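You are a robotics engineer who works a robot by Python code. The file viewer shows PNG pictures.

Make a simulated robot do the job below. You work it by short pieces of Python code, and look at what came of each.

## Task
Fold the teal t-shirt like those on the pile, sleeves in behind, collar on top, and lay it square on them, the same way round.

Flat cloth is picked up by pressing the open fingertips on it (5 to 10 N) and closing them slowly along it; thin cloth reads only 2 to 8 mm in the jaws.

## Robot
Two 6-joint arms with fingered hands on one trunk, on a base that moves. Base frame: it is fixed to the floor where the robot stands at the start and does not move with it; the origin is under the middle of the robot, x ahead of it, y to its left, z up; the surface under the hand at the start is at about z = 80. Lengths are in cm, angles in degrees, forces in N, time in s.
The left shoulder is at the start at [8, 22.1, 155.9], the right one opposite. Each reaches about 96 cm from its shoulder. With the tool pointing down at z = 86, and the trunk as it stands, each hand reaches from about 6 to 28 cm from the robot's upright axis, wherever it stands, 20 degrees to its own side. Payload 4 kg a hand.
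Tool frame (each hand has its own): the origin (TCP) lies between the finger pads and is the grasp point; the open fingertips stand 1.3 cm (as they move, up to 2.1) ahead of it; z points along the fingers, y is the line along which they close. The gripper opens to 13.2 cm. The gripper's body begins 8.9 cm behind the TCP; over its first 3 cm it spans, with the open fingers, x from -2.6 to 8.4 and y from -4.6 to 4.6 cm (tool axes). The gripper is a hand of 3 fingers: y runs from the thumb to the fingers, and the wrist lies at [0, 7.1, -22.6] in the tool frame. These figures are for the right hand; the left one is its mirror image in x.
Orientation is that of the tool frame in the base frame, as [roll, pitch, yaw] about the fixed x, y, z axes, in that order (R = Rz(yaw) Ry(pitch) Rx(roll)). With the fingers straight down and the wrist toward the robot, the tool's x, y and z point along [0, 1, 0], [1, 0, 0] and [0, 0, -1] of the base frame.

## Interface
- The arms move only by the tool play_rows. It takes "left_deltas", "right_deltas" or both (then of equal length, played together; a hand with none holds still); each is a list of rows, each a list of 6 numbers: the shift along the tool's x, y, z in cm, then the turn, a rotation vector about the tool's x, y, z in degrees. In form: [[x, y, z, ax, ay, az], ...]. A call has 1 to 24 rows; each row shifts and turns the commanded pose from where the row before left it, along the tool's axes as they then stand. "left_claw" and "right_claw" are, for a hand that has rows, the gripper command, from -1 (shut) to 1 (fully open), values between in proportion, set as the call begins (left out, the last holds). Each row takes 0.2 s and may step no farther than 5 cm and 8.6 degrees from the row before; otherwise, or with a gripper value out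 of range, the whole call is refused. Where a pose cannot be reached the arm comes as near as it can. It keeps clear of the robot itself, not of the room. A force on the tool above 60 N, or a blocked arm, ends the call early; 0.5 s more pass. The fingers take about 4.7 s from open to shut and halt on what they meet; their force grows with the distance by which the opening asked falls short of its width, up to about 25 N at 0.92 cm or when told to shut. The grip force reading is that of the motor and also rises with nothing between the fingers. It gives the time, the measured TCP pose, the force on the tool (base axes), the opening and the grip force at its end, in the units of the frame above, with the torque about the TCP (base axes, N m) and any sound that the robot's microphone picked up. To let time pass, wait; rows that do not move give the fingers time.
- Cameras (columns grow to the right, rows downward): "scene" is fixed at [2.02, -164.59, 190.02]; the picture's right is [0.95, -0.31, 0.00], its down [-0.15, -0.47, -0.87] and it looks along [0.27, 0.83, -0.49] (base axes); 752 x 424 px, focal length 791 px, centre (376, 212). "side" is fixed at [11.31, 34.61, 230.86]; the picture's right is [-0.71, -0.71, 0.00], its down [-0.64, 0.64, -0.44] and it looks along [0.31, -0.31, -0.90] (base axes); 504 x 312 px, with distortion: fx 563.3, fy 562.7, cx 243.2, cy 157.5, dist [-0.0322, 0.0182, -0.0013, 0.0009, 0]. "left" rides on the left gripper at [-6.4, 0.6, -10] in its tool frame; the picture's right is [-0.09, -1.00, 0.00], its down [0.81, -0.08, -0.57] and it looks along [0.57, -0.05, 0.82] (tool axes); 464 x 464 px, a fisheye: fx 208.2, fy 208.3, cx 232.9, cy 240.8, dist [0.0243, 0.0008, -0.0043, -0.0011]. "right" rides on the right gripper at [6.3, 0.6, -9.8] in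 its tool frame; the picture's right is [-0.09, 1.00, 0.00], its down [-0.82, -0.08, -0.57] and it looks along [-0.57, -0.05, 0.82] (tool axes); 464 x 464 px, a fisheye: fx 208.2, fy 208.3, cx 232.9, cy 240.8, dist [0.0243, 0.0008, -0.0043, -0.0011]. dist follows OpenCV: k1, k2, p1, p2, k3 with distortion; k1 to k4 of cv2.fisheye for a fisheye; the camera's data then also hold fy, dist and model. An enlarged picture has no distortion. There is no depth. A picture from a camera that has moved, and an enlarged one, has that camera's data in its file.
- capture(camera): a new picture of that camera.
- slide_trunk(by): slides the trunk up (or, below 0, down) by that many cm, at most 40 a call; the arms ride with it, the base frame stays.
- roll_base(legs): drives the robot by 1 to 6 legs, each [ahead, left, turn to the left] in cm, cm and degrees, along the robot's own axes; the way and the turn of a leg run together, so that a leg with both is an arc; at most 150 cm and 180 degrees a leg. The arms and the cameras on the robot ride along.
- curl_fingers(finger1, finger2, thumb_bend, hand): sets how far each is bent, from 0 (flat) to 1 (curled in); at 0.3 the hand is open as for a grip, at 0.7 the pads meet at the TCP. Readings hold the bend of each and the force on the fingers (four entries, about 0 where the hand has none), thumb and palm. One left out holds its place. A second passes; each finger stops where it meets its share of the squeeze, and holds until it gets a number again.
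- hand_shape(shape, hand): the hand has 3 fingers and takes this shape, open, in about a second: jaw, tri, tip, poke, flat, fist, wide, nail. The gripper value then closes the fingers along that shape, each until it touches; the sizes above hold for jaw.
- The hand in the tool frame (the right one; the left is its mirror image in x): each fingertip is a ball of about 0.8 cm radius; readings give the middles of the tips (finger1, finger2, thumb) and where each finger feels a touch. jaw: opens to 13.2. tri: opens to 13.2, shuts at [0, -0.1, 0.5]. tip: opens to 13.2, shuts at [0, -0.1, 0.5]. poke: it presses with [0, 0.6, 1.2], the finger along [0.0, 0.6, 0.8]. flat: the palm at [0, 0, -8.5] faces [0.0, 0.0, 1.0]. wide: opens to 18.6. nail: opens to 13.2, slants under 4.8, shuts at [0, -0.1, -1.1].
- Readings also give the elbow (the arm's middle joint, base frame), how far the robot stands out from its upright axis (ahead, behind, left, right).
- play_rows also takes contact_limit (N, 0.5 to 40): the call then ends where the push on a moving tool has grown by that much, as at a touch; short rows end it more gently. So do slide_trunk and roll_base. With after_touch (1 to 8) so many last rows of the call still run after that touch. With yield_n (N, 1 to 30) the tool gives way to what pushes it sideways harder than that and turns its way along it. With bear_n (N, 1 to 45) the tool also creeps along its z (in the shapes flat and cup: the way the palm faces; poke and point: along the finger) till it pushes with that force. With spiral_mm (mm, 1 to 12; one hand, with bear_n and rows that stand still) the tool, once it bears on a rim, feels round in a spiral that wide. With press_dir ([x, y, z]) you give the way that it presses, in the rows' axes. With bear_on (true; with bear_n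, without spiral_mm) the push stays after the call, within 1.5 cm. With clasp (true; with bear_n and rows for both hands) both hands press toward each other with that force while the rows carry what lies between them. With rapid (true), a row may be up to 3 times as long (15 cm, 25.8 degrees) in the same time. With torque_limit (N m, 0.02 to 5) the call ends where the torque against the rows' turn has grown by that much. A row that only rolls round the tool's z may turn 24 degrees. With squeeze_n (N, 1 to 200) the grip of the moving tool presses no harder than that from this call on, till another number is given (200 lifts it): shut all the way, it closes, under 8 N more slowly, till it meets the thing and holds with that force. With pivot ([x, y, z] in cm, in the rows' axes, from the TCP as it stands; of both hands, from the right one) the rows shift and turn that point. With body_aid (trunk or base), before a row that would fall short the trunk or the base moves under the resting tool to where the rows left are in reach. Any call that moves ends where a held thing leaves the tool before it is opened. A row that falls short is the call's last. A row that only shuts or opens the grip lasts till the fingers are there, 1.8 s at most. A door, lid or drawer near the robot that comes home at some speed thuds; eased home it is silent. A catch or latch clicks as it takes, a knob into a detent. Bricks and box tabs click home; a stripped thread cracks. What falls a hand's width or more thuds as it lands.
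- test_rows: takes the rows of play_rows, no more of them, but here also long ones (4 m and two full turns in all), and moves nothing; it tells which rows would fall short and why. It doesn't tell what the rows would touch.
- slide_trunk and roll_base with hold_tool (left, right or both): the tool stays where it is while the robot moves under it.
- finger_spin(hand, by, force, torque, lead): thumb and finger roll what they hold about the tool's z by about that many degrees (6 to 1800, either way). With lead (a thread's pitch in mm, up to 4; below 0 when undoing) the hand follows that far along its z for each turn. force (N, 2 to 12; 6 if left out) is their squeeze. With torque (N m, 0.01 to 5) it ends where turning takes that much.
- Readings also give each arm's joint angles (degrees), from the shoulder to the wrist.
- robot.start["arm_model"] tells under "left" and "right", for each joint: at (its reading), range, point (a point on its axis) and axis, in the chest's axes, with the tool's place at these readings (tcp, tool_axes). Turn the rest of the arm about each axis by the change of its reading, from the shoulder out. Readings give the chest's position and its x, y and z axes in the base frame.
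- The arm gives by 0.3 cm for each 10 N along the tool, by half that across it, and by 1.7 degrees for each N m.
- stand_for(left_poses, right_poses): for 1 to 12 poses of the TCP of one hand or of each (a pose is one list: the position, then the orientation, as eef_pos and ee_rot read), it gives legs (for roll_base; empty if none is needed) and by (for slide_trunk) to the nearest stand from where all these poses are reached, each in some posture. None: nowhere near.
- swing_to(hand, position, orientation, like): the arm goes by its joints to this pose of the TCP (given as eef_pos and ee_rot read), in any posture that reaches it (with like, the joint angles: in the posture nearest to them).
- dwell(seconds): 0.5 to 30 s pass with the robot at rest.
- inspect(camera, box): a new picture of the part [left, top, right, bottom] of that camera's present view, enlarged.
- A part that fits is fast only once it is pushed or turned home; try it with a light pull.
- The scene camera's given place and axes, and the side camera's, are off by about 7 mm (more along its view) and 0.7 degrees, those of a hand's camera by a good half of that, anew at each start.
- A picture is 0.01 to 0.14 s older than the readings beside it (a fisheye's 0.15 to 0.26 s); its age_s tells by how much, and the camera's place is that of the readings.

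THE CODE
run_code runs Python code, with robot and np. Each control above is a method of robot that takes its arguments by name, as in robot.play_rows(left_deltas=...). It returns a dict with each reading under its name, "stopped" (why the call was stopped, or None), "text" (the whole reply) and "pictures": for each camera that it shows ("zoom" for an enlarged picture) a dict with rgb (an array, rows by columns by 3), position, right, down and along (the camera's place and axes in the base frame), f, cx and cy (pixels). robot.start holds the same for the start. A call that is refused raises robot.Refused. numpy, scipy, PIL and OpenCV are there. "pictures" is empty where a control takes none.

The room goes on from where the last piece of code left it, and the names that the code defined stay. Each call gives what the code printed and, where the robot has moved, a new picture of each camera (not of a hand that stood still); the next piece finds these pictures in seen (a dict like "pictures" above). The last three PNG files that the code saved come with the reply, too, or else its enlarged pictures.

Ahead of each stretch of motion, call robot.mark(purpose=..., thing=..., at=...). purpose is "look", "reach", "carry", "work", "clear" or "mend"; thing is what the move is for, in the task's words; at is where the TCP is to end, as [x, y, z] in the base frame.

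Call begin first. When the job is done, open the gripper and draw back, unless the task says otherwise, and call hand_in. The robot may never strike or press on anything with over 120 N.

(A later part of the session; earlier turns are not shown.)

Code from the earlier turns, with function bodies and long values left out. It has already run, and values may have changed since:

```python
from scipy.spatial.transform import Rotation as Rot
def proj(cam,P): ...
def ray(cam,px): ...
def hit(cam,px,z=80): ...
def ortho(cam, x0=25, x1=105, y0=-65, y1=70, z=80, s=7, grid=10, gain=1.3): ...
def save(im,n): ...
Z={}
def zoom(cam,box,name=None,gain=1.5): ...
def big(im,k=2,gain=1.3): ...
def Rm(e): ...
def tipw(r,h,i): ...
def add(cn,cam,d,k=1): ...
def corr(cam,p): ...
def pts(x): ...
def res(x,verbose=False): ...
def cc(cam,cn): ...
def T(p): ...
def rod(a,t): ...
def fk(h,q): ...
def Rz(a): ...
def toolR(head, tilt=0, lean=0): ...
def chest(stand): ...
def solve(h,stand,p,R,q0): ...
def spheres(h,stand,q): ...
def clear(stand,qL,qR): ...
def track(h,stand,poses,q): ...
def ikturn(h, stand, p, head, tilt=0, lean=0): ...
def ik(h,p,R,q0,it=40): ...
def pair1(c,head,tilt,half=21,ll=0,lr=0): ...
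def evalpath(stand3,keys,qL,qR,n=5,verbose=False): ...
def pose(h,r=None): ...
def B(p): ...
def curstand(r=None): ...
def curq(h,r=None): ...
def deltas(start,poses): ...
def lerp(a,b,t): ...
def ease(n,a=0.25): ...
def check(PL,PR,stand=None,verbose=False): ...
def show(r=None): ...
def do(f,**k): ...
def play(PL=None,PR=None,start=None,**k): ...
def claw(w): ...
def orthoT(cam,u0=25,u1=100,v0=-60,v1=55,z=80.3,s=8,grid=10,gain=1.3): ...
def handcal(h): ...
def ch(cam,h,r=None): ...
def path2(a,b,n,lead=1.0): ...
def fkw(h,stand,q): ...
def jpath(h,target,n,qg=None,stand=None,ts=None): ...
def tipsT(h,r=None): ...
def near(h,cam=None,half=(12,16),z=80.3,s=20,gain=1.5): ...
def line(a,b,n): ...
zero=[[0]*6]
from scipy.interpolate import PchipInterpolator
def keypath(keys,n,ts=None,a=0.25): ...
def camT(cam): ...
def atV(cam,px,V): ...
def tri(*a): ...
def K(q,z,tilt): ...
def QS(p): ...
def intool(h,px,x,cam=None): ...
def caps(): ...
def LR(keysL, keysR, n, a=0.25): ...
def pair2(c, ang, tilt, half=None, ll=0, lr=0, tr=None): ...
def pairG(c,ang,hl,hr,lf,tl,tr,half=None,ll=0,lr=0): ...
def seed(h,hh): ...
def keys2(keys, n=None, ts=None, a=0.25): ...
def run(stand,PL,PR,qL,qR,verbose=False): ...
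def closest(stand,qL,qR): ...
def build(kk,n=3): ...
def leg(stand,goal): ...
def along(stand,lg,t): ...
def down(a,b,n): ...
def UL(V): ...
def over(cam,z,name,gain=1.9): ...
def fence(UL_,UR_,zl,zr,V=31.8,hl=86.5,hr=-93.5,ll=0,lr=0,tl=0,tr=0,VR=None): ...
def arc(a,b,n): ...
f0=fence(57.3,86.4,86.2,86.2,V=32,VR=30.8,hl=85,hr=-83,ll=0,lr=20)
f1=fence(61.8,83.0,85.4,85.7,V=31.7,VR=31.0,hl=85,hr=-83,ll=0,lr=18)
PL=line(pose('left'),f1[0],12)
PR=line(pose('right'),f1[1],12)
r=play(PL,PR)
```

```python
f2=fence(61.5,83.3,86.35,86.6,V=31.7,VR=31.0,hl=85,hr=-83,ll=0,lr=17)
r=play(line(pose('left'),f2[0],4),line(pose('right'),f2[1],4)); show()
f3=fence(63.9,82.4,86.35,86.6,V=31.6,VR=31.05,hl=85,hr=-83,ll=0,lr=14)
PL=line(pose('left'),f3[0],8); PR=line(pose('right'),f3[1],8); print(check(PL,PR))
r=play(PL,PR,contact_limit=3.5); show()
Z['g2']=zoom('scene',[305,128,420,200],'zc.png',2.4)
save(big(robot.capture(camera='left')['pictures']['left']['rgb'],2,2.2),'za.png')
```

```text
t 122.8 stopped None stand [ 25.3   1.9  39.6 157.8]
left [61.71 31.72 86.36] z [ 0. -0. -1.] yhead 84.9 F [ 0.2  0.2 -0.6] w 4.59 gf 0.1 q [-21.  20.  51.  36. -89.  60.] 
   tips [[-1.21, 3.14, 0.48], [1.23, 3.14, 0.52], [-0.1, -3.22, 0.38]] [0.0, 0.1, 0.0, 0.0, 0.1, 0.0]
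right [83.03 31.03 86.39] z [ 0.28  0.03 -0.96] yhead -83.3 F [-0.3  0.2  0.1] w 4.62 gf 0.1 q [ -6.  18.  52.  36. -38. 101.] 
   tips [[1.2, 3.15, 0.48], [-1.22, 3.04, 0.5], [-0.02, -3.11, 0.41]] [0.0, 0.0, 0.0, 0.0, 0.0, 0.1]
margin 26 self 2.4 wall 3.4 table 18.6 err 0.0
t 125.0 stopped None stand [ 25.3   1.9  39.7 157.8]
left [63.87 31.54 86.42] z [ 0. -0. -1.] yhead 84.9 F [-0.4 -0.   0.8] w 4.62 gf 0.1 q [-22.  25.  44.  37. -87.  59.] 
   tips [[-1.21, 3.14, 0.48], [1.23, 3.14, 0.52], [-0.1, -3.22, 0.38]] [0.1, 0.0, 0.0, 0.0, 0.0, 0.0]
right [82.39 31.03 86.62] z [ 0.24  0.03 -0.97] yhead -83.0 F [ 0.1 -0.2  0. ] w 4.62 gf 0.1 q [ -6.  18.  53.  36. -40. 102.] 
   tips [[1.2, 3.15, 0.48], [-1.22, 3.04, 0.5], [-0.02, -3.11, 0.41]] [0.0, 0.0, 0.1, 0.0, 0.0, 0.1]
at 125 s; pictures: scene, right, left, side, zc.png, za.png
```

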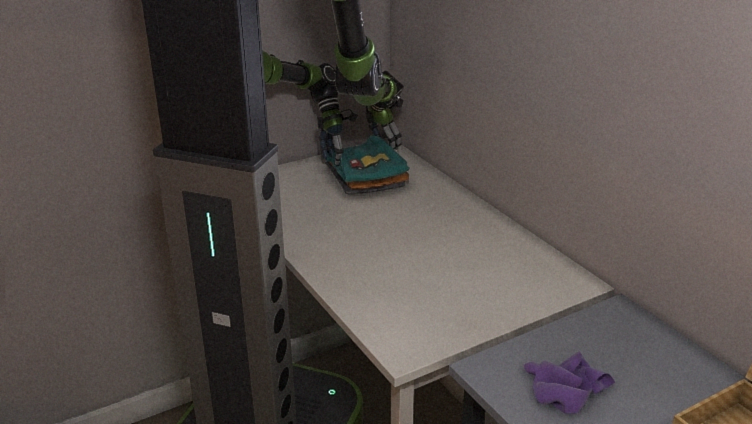

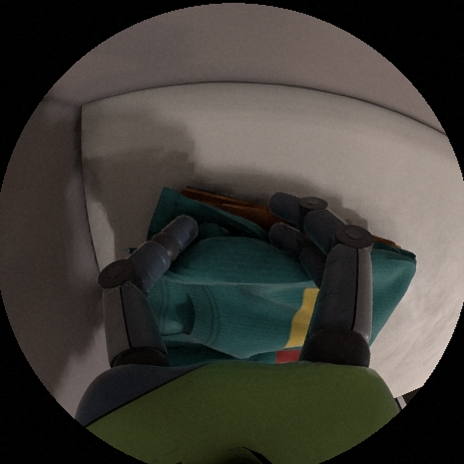

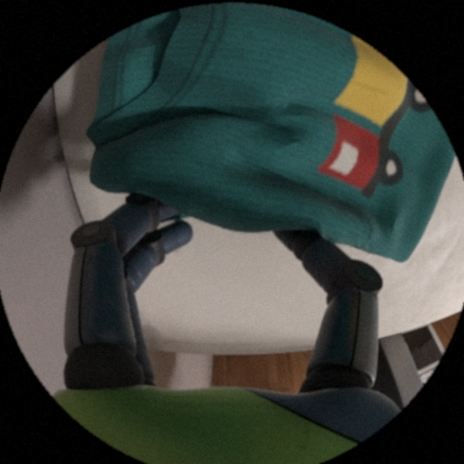

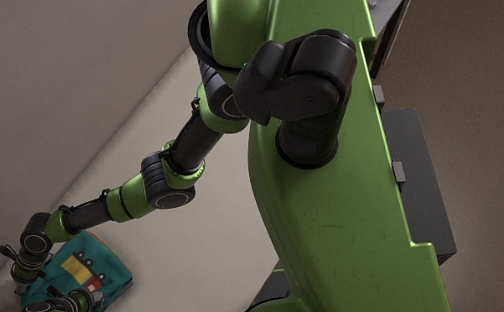

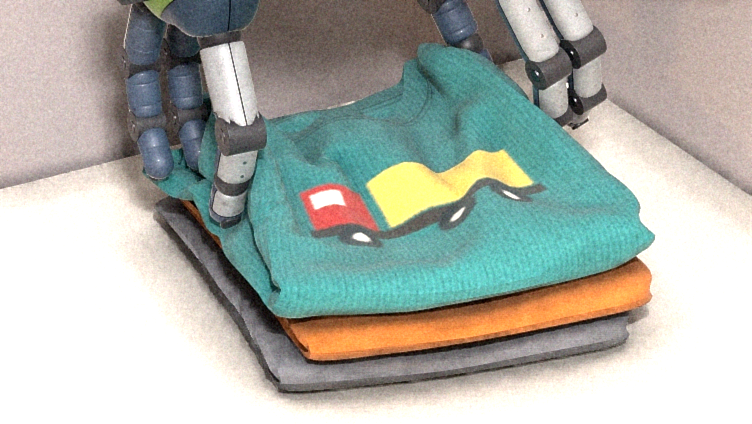

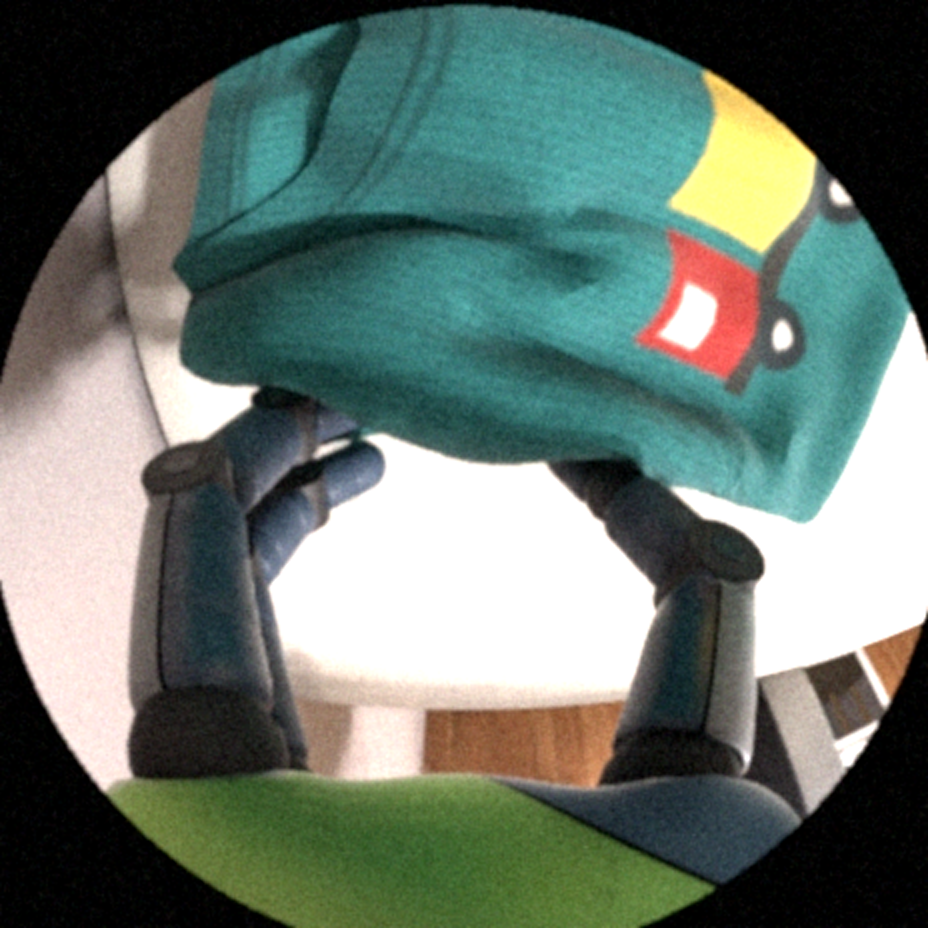

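```python
def spl(poses,n):
    P=np.array([p for p,_ in poses]); s=np.r_[0,np.cumsum(np.linalg.norm(np.diff(P,axis=0),axis=1))]; s/=s[-1]
    from scipy.spatial.transform import Slerp
    ts=np.clip(ease(n),0,1); Rs=Slerp(s,Rot.from_matrix([R for _,R in poses]))(ts).as_matrix(); Ps=PchipInterpolator(s,P)(ts)
    return list(zip(Ps,Rs))
robot.mark(purpose='clear',thing='teal t-shirt',at=B([58,31,92]))
fa=fence(60.2,85.0,86.6,86.9,V=31.8,VR=30.9,hl=85,hr=-83,lr=17); fb=fence(58.6,85.8,88.5,88.8,V=31.6,VR=30.7,hl=85,hr=-83,lr=19); fc=fence(58.2,85.8,92,92,V=31,VR=30,hl=85,hr=-83,lr=19)
PL=spl([pose('left'),fa[0],fb[0],fc[0]],14); PR=spl([pose('right'),fa[1],fb[1],fc[1]],14); print(check(PL,PR))
r=play(PL,PR); show()
Z['g2']=zoom('scene',[305,128,420,200],'zc.png',2.4)
P=caps()
over(ch(P['left'],'left'),85.6,'za.png',2.4); over(ch(P['right'],'right'),85.6,'zb.png',2.6)
```

```text
margin 14 self 2.9 wall 3.4 table 18.9 err 0.0
t 128.4 stopped None stand [ 25.3   1.9  39.7 157.8]
left [58.22 31.01 91.96] z [ 0. -0. -1.] yhead 84.9 F [ 0.2  0.1 -0.3] w 4.56 gf 0.1 q [ -21.   10.   75.   37. -101.   68.] 
   tips [[-1.21, 3.14, 0.48], [1.23, 3.14, 0.52], [-0.1, -3.22, 0.38]] [0.0, 0.1, 0.1, 0.0, 0.0, 0.0]
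right [85.83 29.98 91.98] z [ 0.32  0.04 -0.94] yhead -83.0 F [-0.3  0.1  0.1] w 4.62 gf 0.0 q [ -4.  15.  66.  31. -46. 105.] 
   tips [[1.2, 3.15, 0.48], [-1.22, 3.04, 0.5], [-0.02, -3.11, 0.41]] [0.0, 0.0, 0.0, 0.1, 0.0, 0.0]
at 128 s; pictures: scene, right, left, side, zc.png, za.png, zb.png
```

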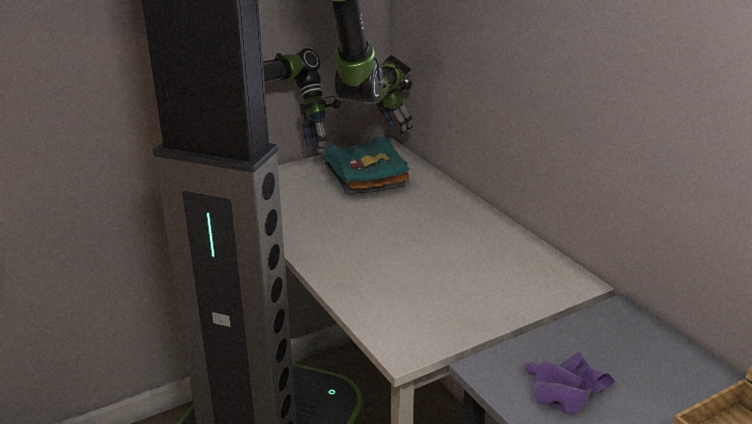

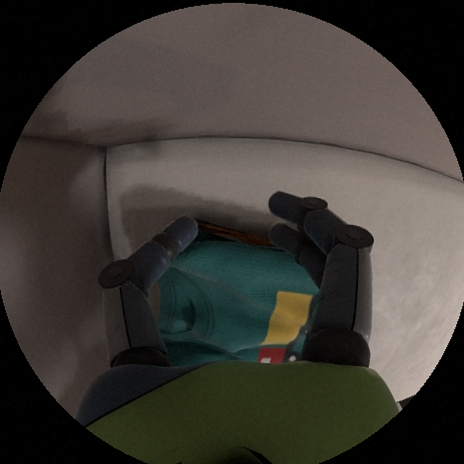

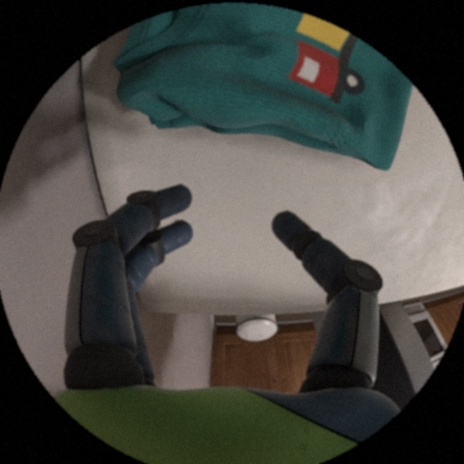

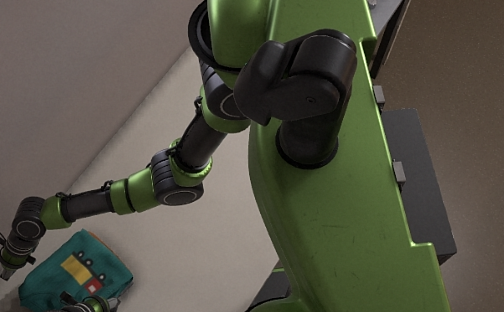

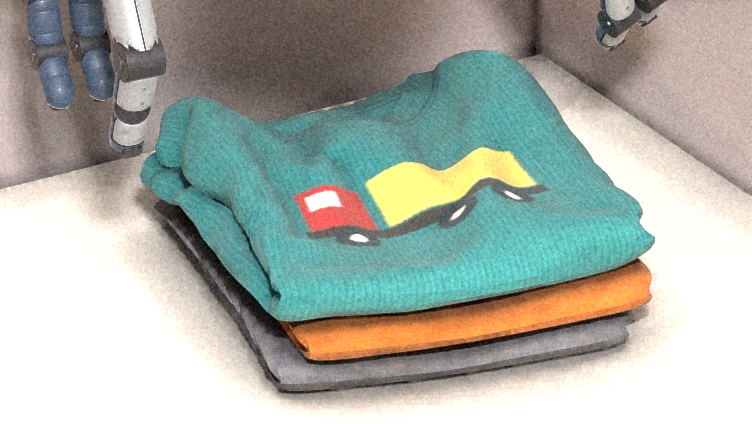

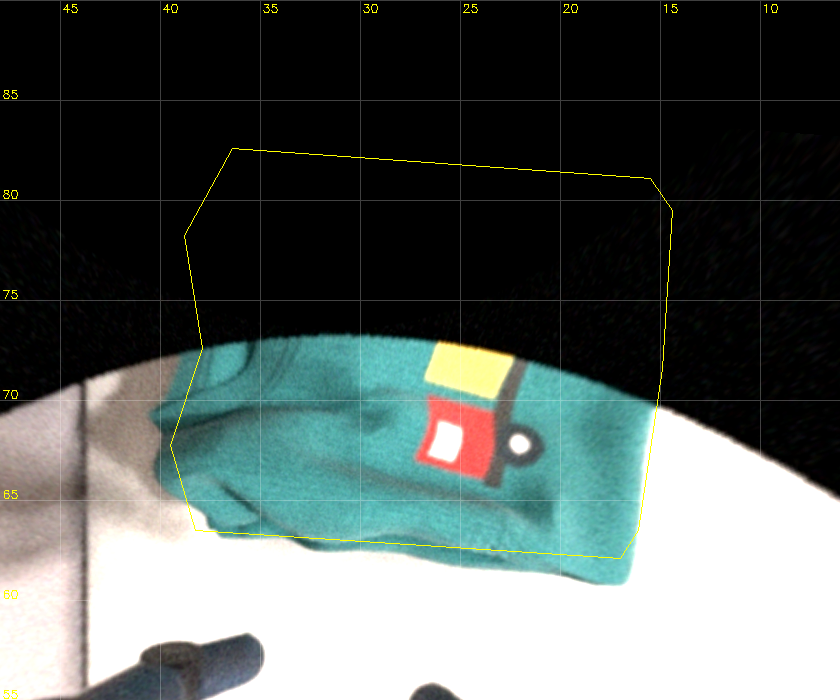

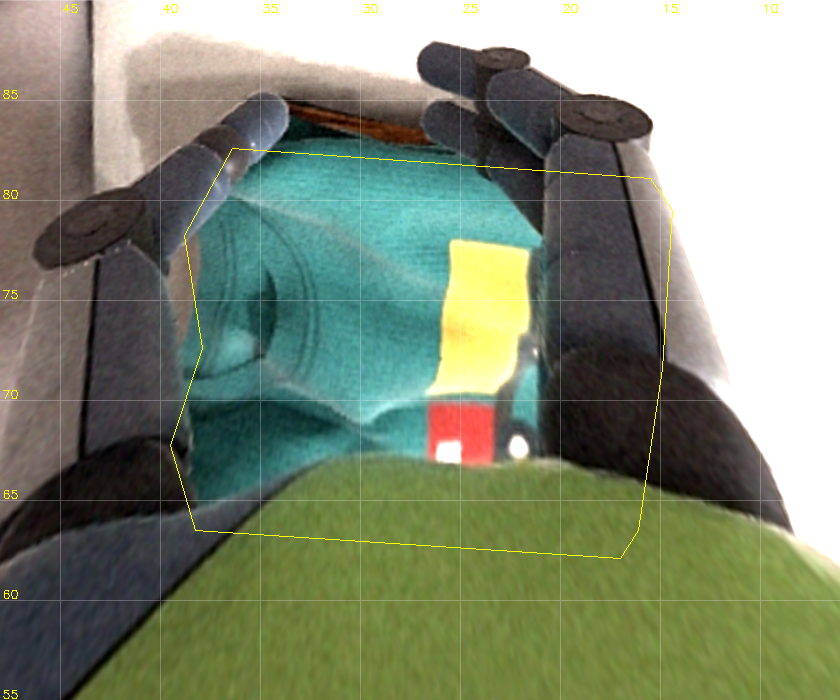

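```python
cs=camT(cc(Z['g2'],'scene'))
for n,px in dict(nearhump=(198,97),nearedge=(160,130),farhump=(487,50),hemcorner=(142,172),mid=(340,125)).items(): print(n,[atV(cs,px,V).round(1) for V in (33,35,37)])
Z['d']=zoom('side',[10,220,150,312],'zb.png',2.0)
cd=camT(cc(Z['d'],'side'))
over(cc(Z['d'],'side'),86.2,'za.png')
save(big(seen['left']['rgb'][0:200,90:430],3,2.4),'zc.png')
```

```text
nearhump [array([64.4, 33. , 90.1]), array([65.4, 35. , 89.1]), array([66.4, 37. , 88. ])]
nearedge [array([62.2, 33. , 88.8]), array([63.2, 35. , 87.7]), array([64.1, 37. , 86.7])]
farhump [array([81.6, 33. , 88.7]), array([82.7, 35. , 87.6]), array([83.9, 37. , 86.6])]
hemcorner [array([61.1, 33. , 86.7]), array([62. , 35. , 85.6]), array([63. , 37. , 84.6])]
mid [array([72.6, 33. , 86.5]), array([73.7, 35. , 85.4]), array([74.8, 37. , 84.4])]
at 128 s; pictures: zb.png, za.png, zc.png
```

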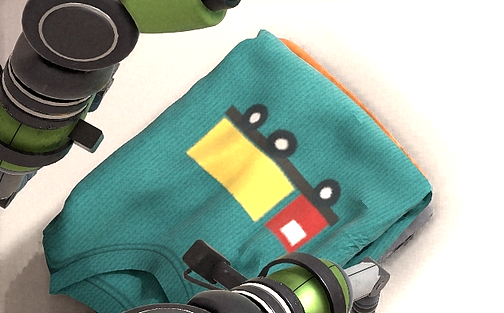

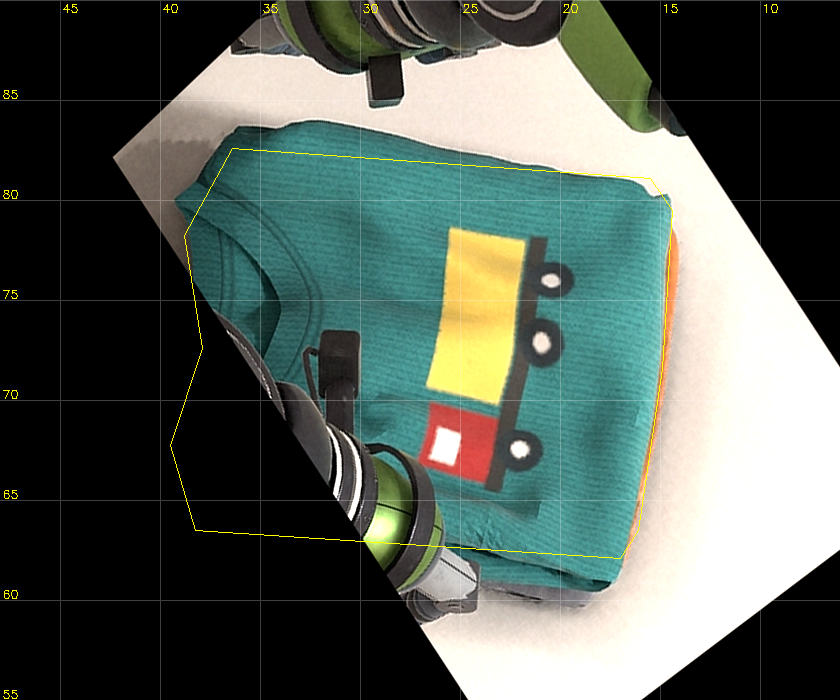

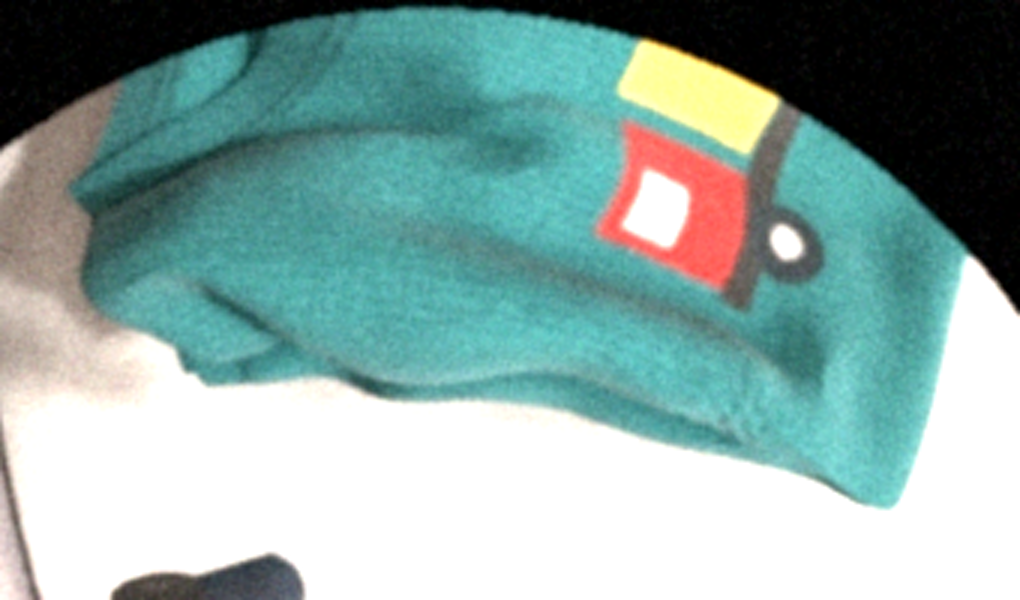

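```python
robot.mark(purpose='work',thing='teal t-shirt, pat the near shoulder flat',at=B([65.8,32.2,86.9]))
RL=toolR(83)
PL=spl([pose('left'),(np.array([62.5,31.7,92.4]),RL),(np.array([65.8,32.2,91.6]),RL),(np.array([66.4,32.3,89.8]),RL)],12)
PR=spl([pose('right'),(np.array([83.5,20,96.]),toolR(-85,-4,13)),(np.array([80,6,100.]),toolR(-88,-8,6))],12)
print(check(PL,PR))
t=robot.test_rows(left_deltas=deltas(pose('left'),PL),right_deltas=deltas(pose('right'),PR))['text']; print(t[:200])
if t.startswith('every'):
    r=play(PL,PR); show()
    r=play(line(pose('left'),(np.array([65.8,32.2,86.7]),RL),8),None,contact_limit=3); show()
    Z['g2']=zoom('scene',[305,128,420,200],'zc.png',2.4)
```

```text
margin 14 self 9.6 wall 2.9 table 22.9 err 0.0
every row is in reach
left fingertips at the last pose, as now bent (base frame): [[59.1, 48.7, 89.3], [56.7, 48.5, 89.3], [58.4, 42.4, 89.4]]
right fingertips at the last pose, as now bent (base fram
t 131.2 stopped None stand [ 25.3   1.9  39.7 157.8]
left [66.38 32.31 89.8 ] z [-0.  0. -1.] yhead 82.8 F [ 0.7 -0.1  0.2] w 4.56 gf 0.1 q [-23.  28.  44.  36. -91.  60.] 
   tips [[-1.21, 3.14, 0.48], [1.23, 3.14, 0.52], [-0.1, -3.22, 0.38]] [0.0, 0.0, 0.0, 0.0, 0.1, 0.1]
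right [ 80.01   5.99 100.02] z [ 0.1   0.14 -0.98] yhead -88.0 F [ 0.3  0.3 -0.1] w 4.62 gf 0.1 q [ 29.  -8. 106.  46. -85.  98.] 
   tips [[1.2, 3.15, 0.48], [-1.22, 3.04, 0.5], [-0.02, -3.11, 0.41]] [0.1, 0.0, 0.1, 0.0, 0.0, 0.0]
t 133.2 stopped None stand [ 25.3   1.9  39.7 157.8]
left [65.88 32.22 86.68] z [ 0.  0. -1.] yhead 82.8 F [1.1 0.1 1.9] w 4.56 gf 0.1 q [-22.  31.  33.  36. -84.  55.] 
   tips [[-1.21, 3.14, 0.48], [1.23, 3.14, 0.52], [-0.1, -3.22, 0.38]] [0.0, 0.0, 0.1, 0.1, 0.1, 0.0]
right [ 80.01   6.01 100.  ] z [ 0.1   0.14 -0.98] yhead -88.0 F [0.5 0.9 0.1] w 4.62 gf 0.1 q [ 29.  -8. 106.  46. -85.  98.] 
   tips [[1.2, 3.15, 0.48], [-1.22, 3.04, 0.5], [-0.02, -3.11, 0.41]] [0.0, 0.0, 0.0, 0.1, 0.1, 0.0]
at 134 s; pictures: scene, right, left, side, zc.png
```

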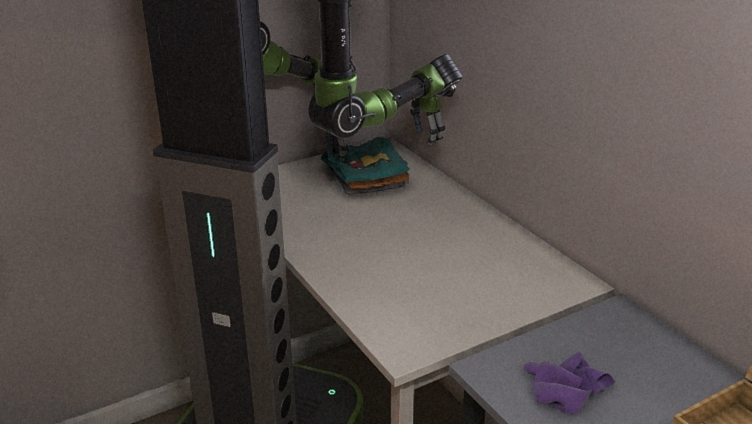

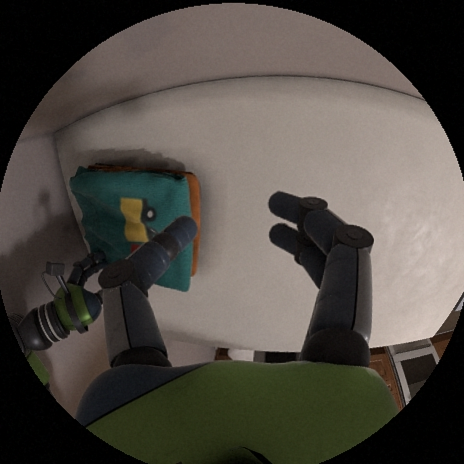

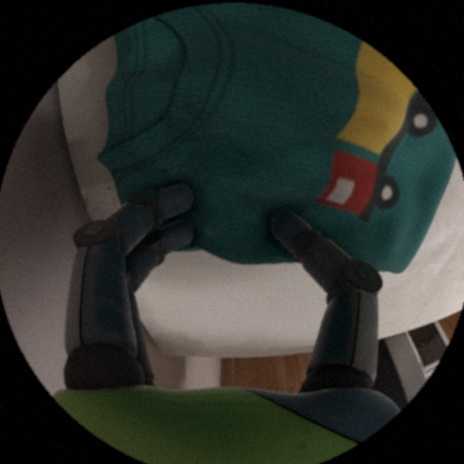

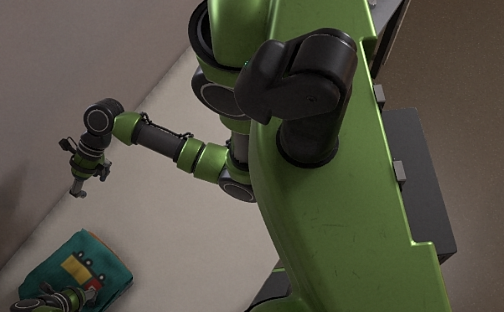

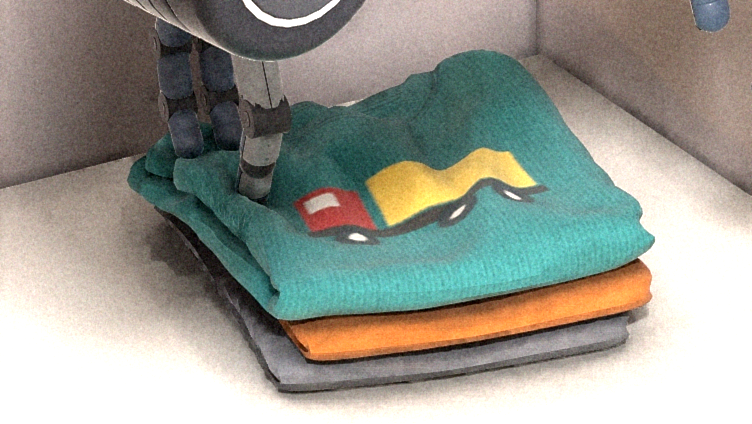

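```python
tgt=(np.array([54,22,100.]),toolR(85,35))
robot.mark(purpose='clear',thing='teal t-shirt on the pile',at=B(tgt[0]))
a=pose('left'); up=(a[0]+np.array([0,0,4.0]),a[1])
P1=line(a,up,5)
P2=spl([up,(np.array([62,29,95.5]),toolR(84,15)),tgt],14)
print(check(P1+P2,[pose('right')]*19))
r=play(P1,None)
r=do(robot.play_rows,left_deltas=deltas(pose('left'),P2),right_deltas=zero*14,left_claw=1,right_claw=1); show()
Z['g2']=zoom('scene',[305,128,420,200],'zc.png',2.4)
Z['d']=zoom('side',[10,220,150,312])
over(cc(Z['d'],'side'),86.2,'za.png')
P=caps(); over(ch(P['left'],'left'),85.8,'zb.png',2.4)
```

```text
margin 16 self 11.2 wall 3.0 table 20.2 err 0.0
t 138.7 stopped None stand [ 25.3   1.9  39.7 157.8]
left [54.03 21.93 99.95] z [ 0.05  0.57 -0.82] yhead 85.6 F [-0.5 -0.9 -0.8] w 13.1 gf 0.0 q [-54.  -1. 102.   5. -99. 100.] 
   tips [[-1.22, 7.42, 0.65], [1.23, 7.42, 0.48], [-0.02, -7.47, 0.35]] [0.0, 0.1, 0.0, 0.0, 0.0, 0.0]
right [ 80.01   6.01 100.02] z [ 0.1   0.14 -0.98] yhead -88.0 F [0.2 0.5 0.2] w 13.19 gf 0.0 q [ 29.  -8. 106.  46. -85.  98.] 
   tips [[1.22, 7.46, 0.54], [-1.19, 7.37, 0.46], [-0.06, -7.46, 0.36]] [0.1, 0.0, 0.0, 0.0, 0.1, 0.0]
at 139 s; pictures: scene, right, left, side, zc.png, za.png, zb.png
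```

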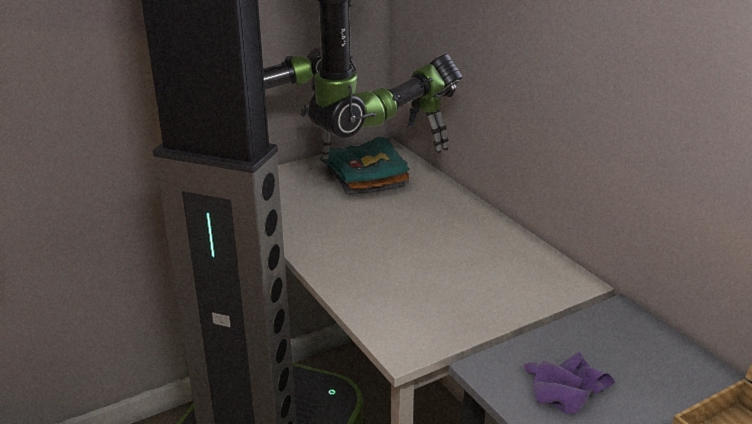

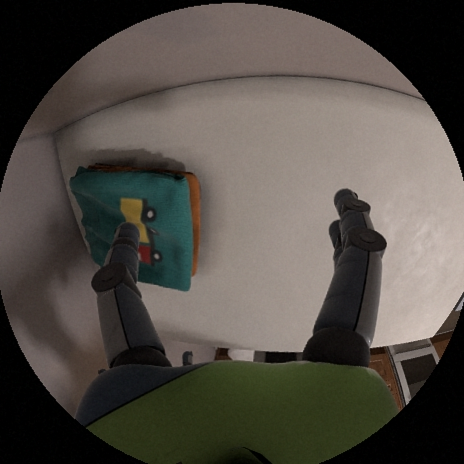

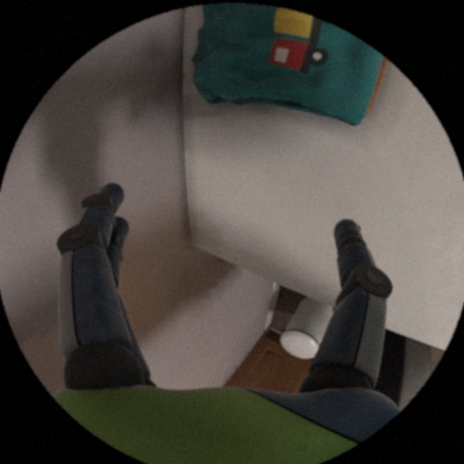

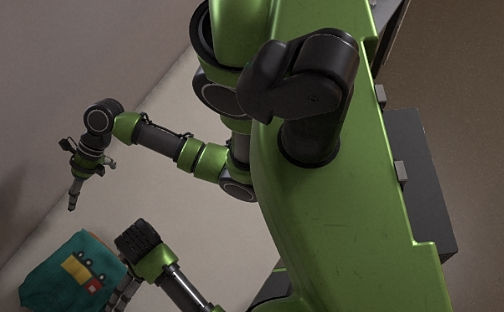

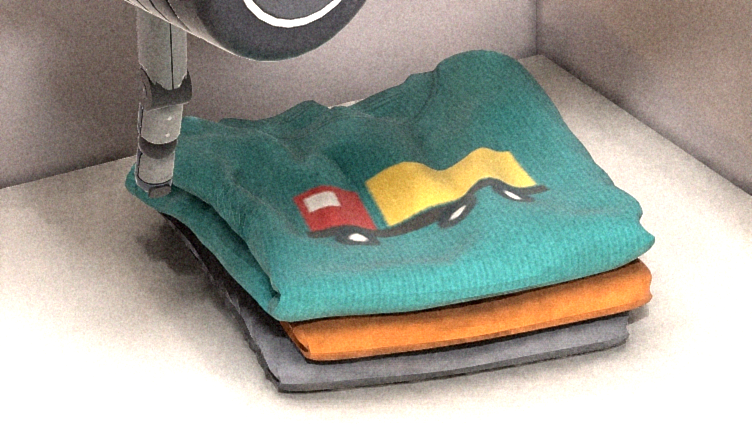

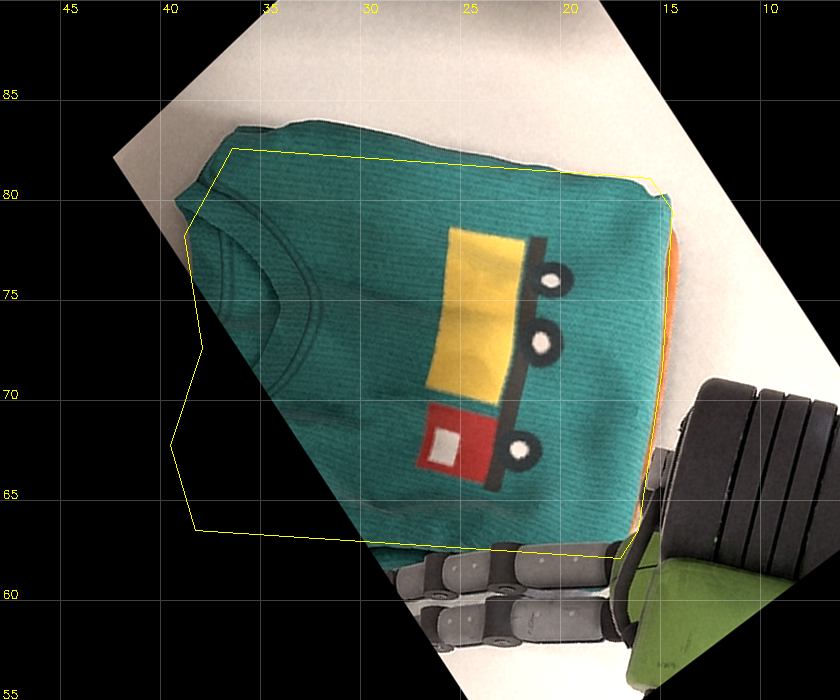

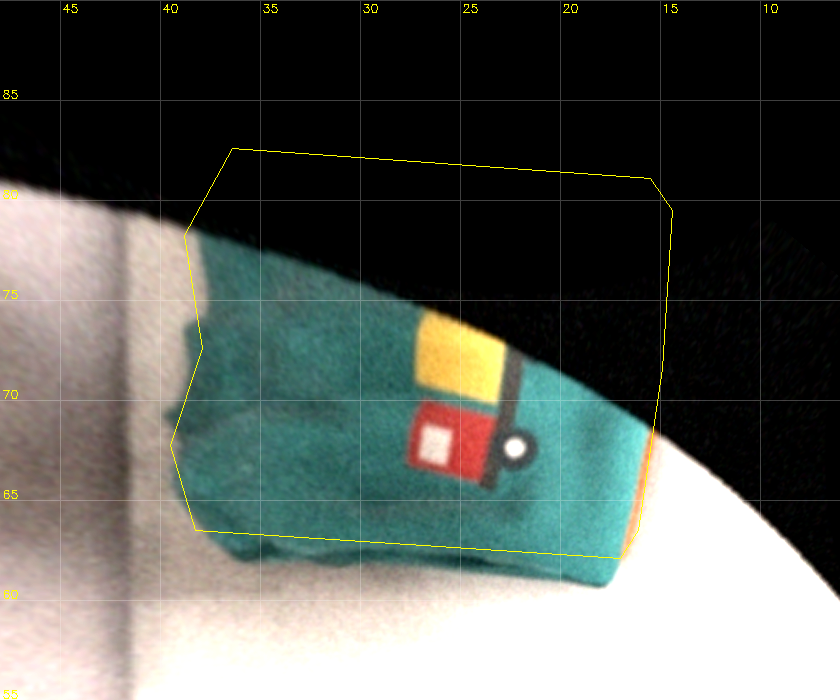

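Request:
hand_in()

```text
Handed in.
```

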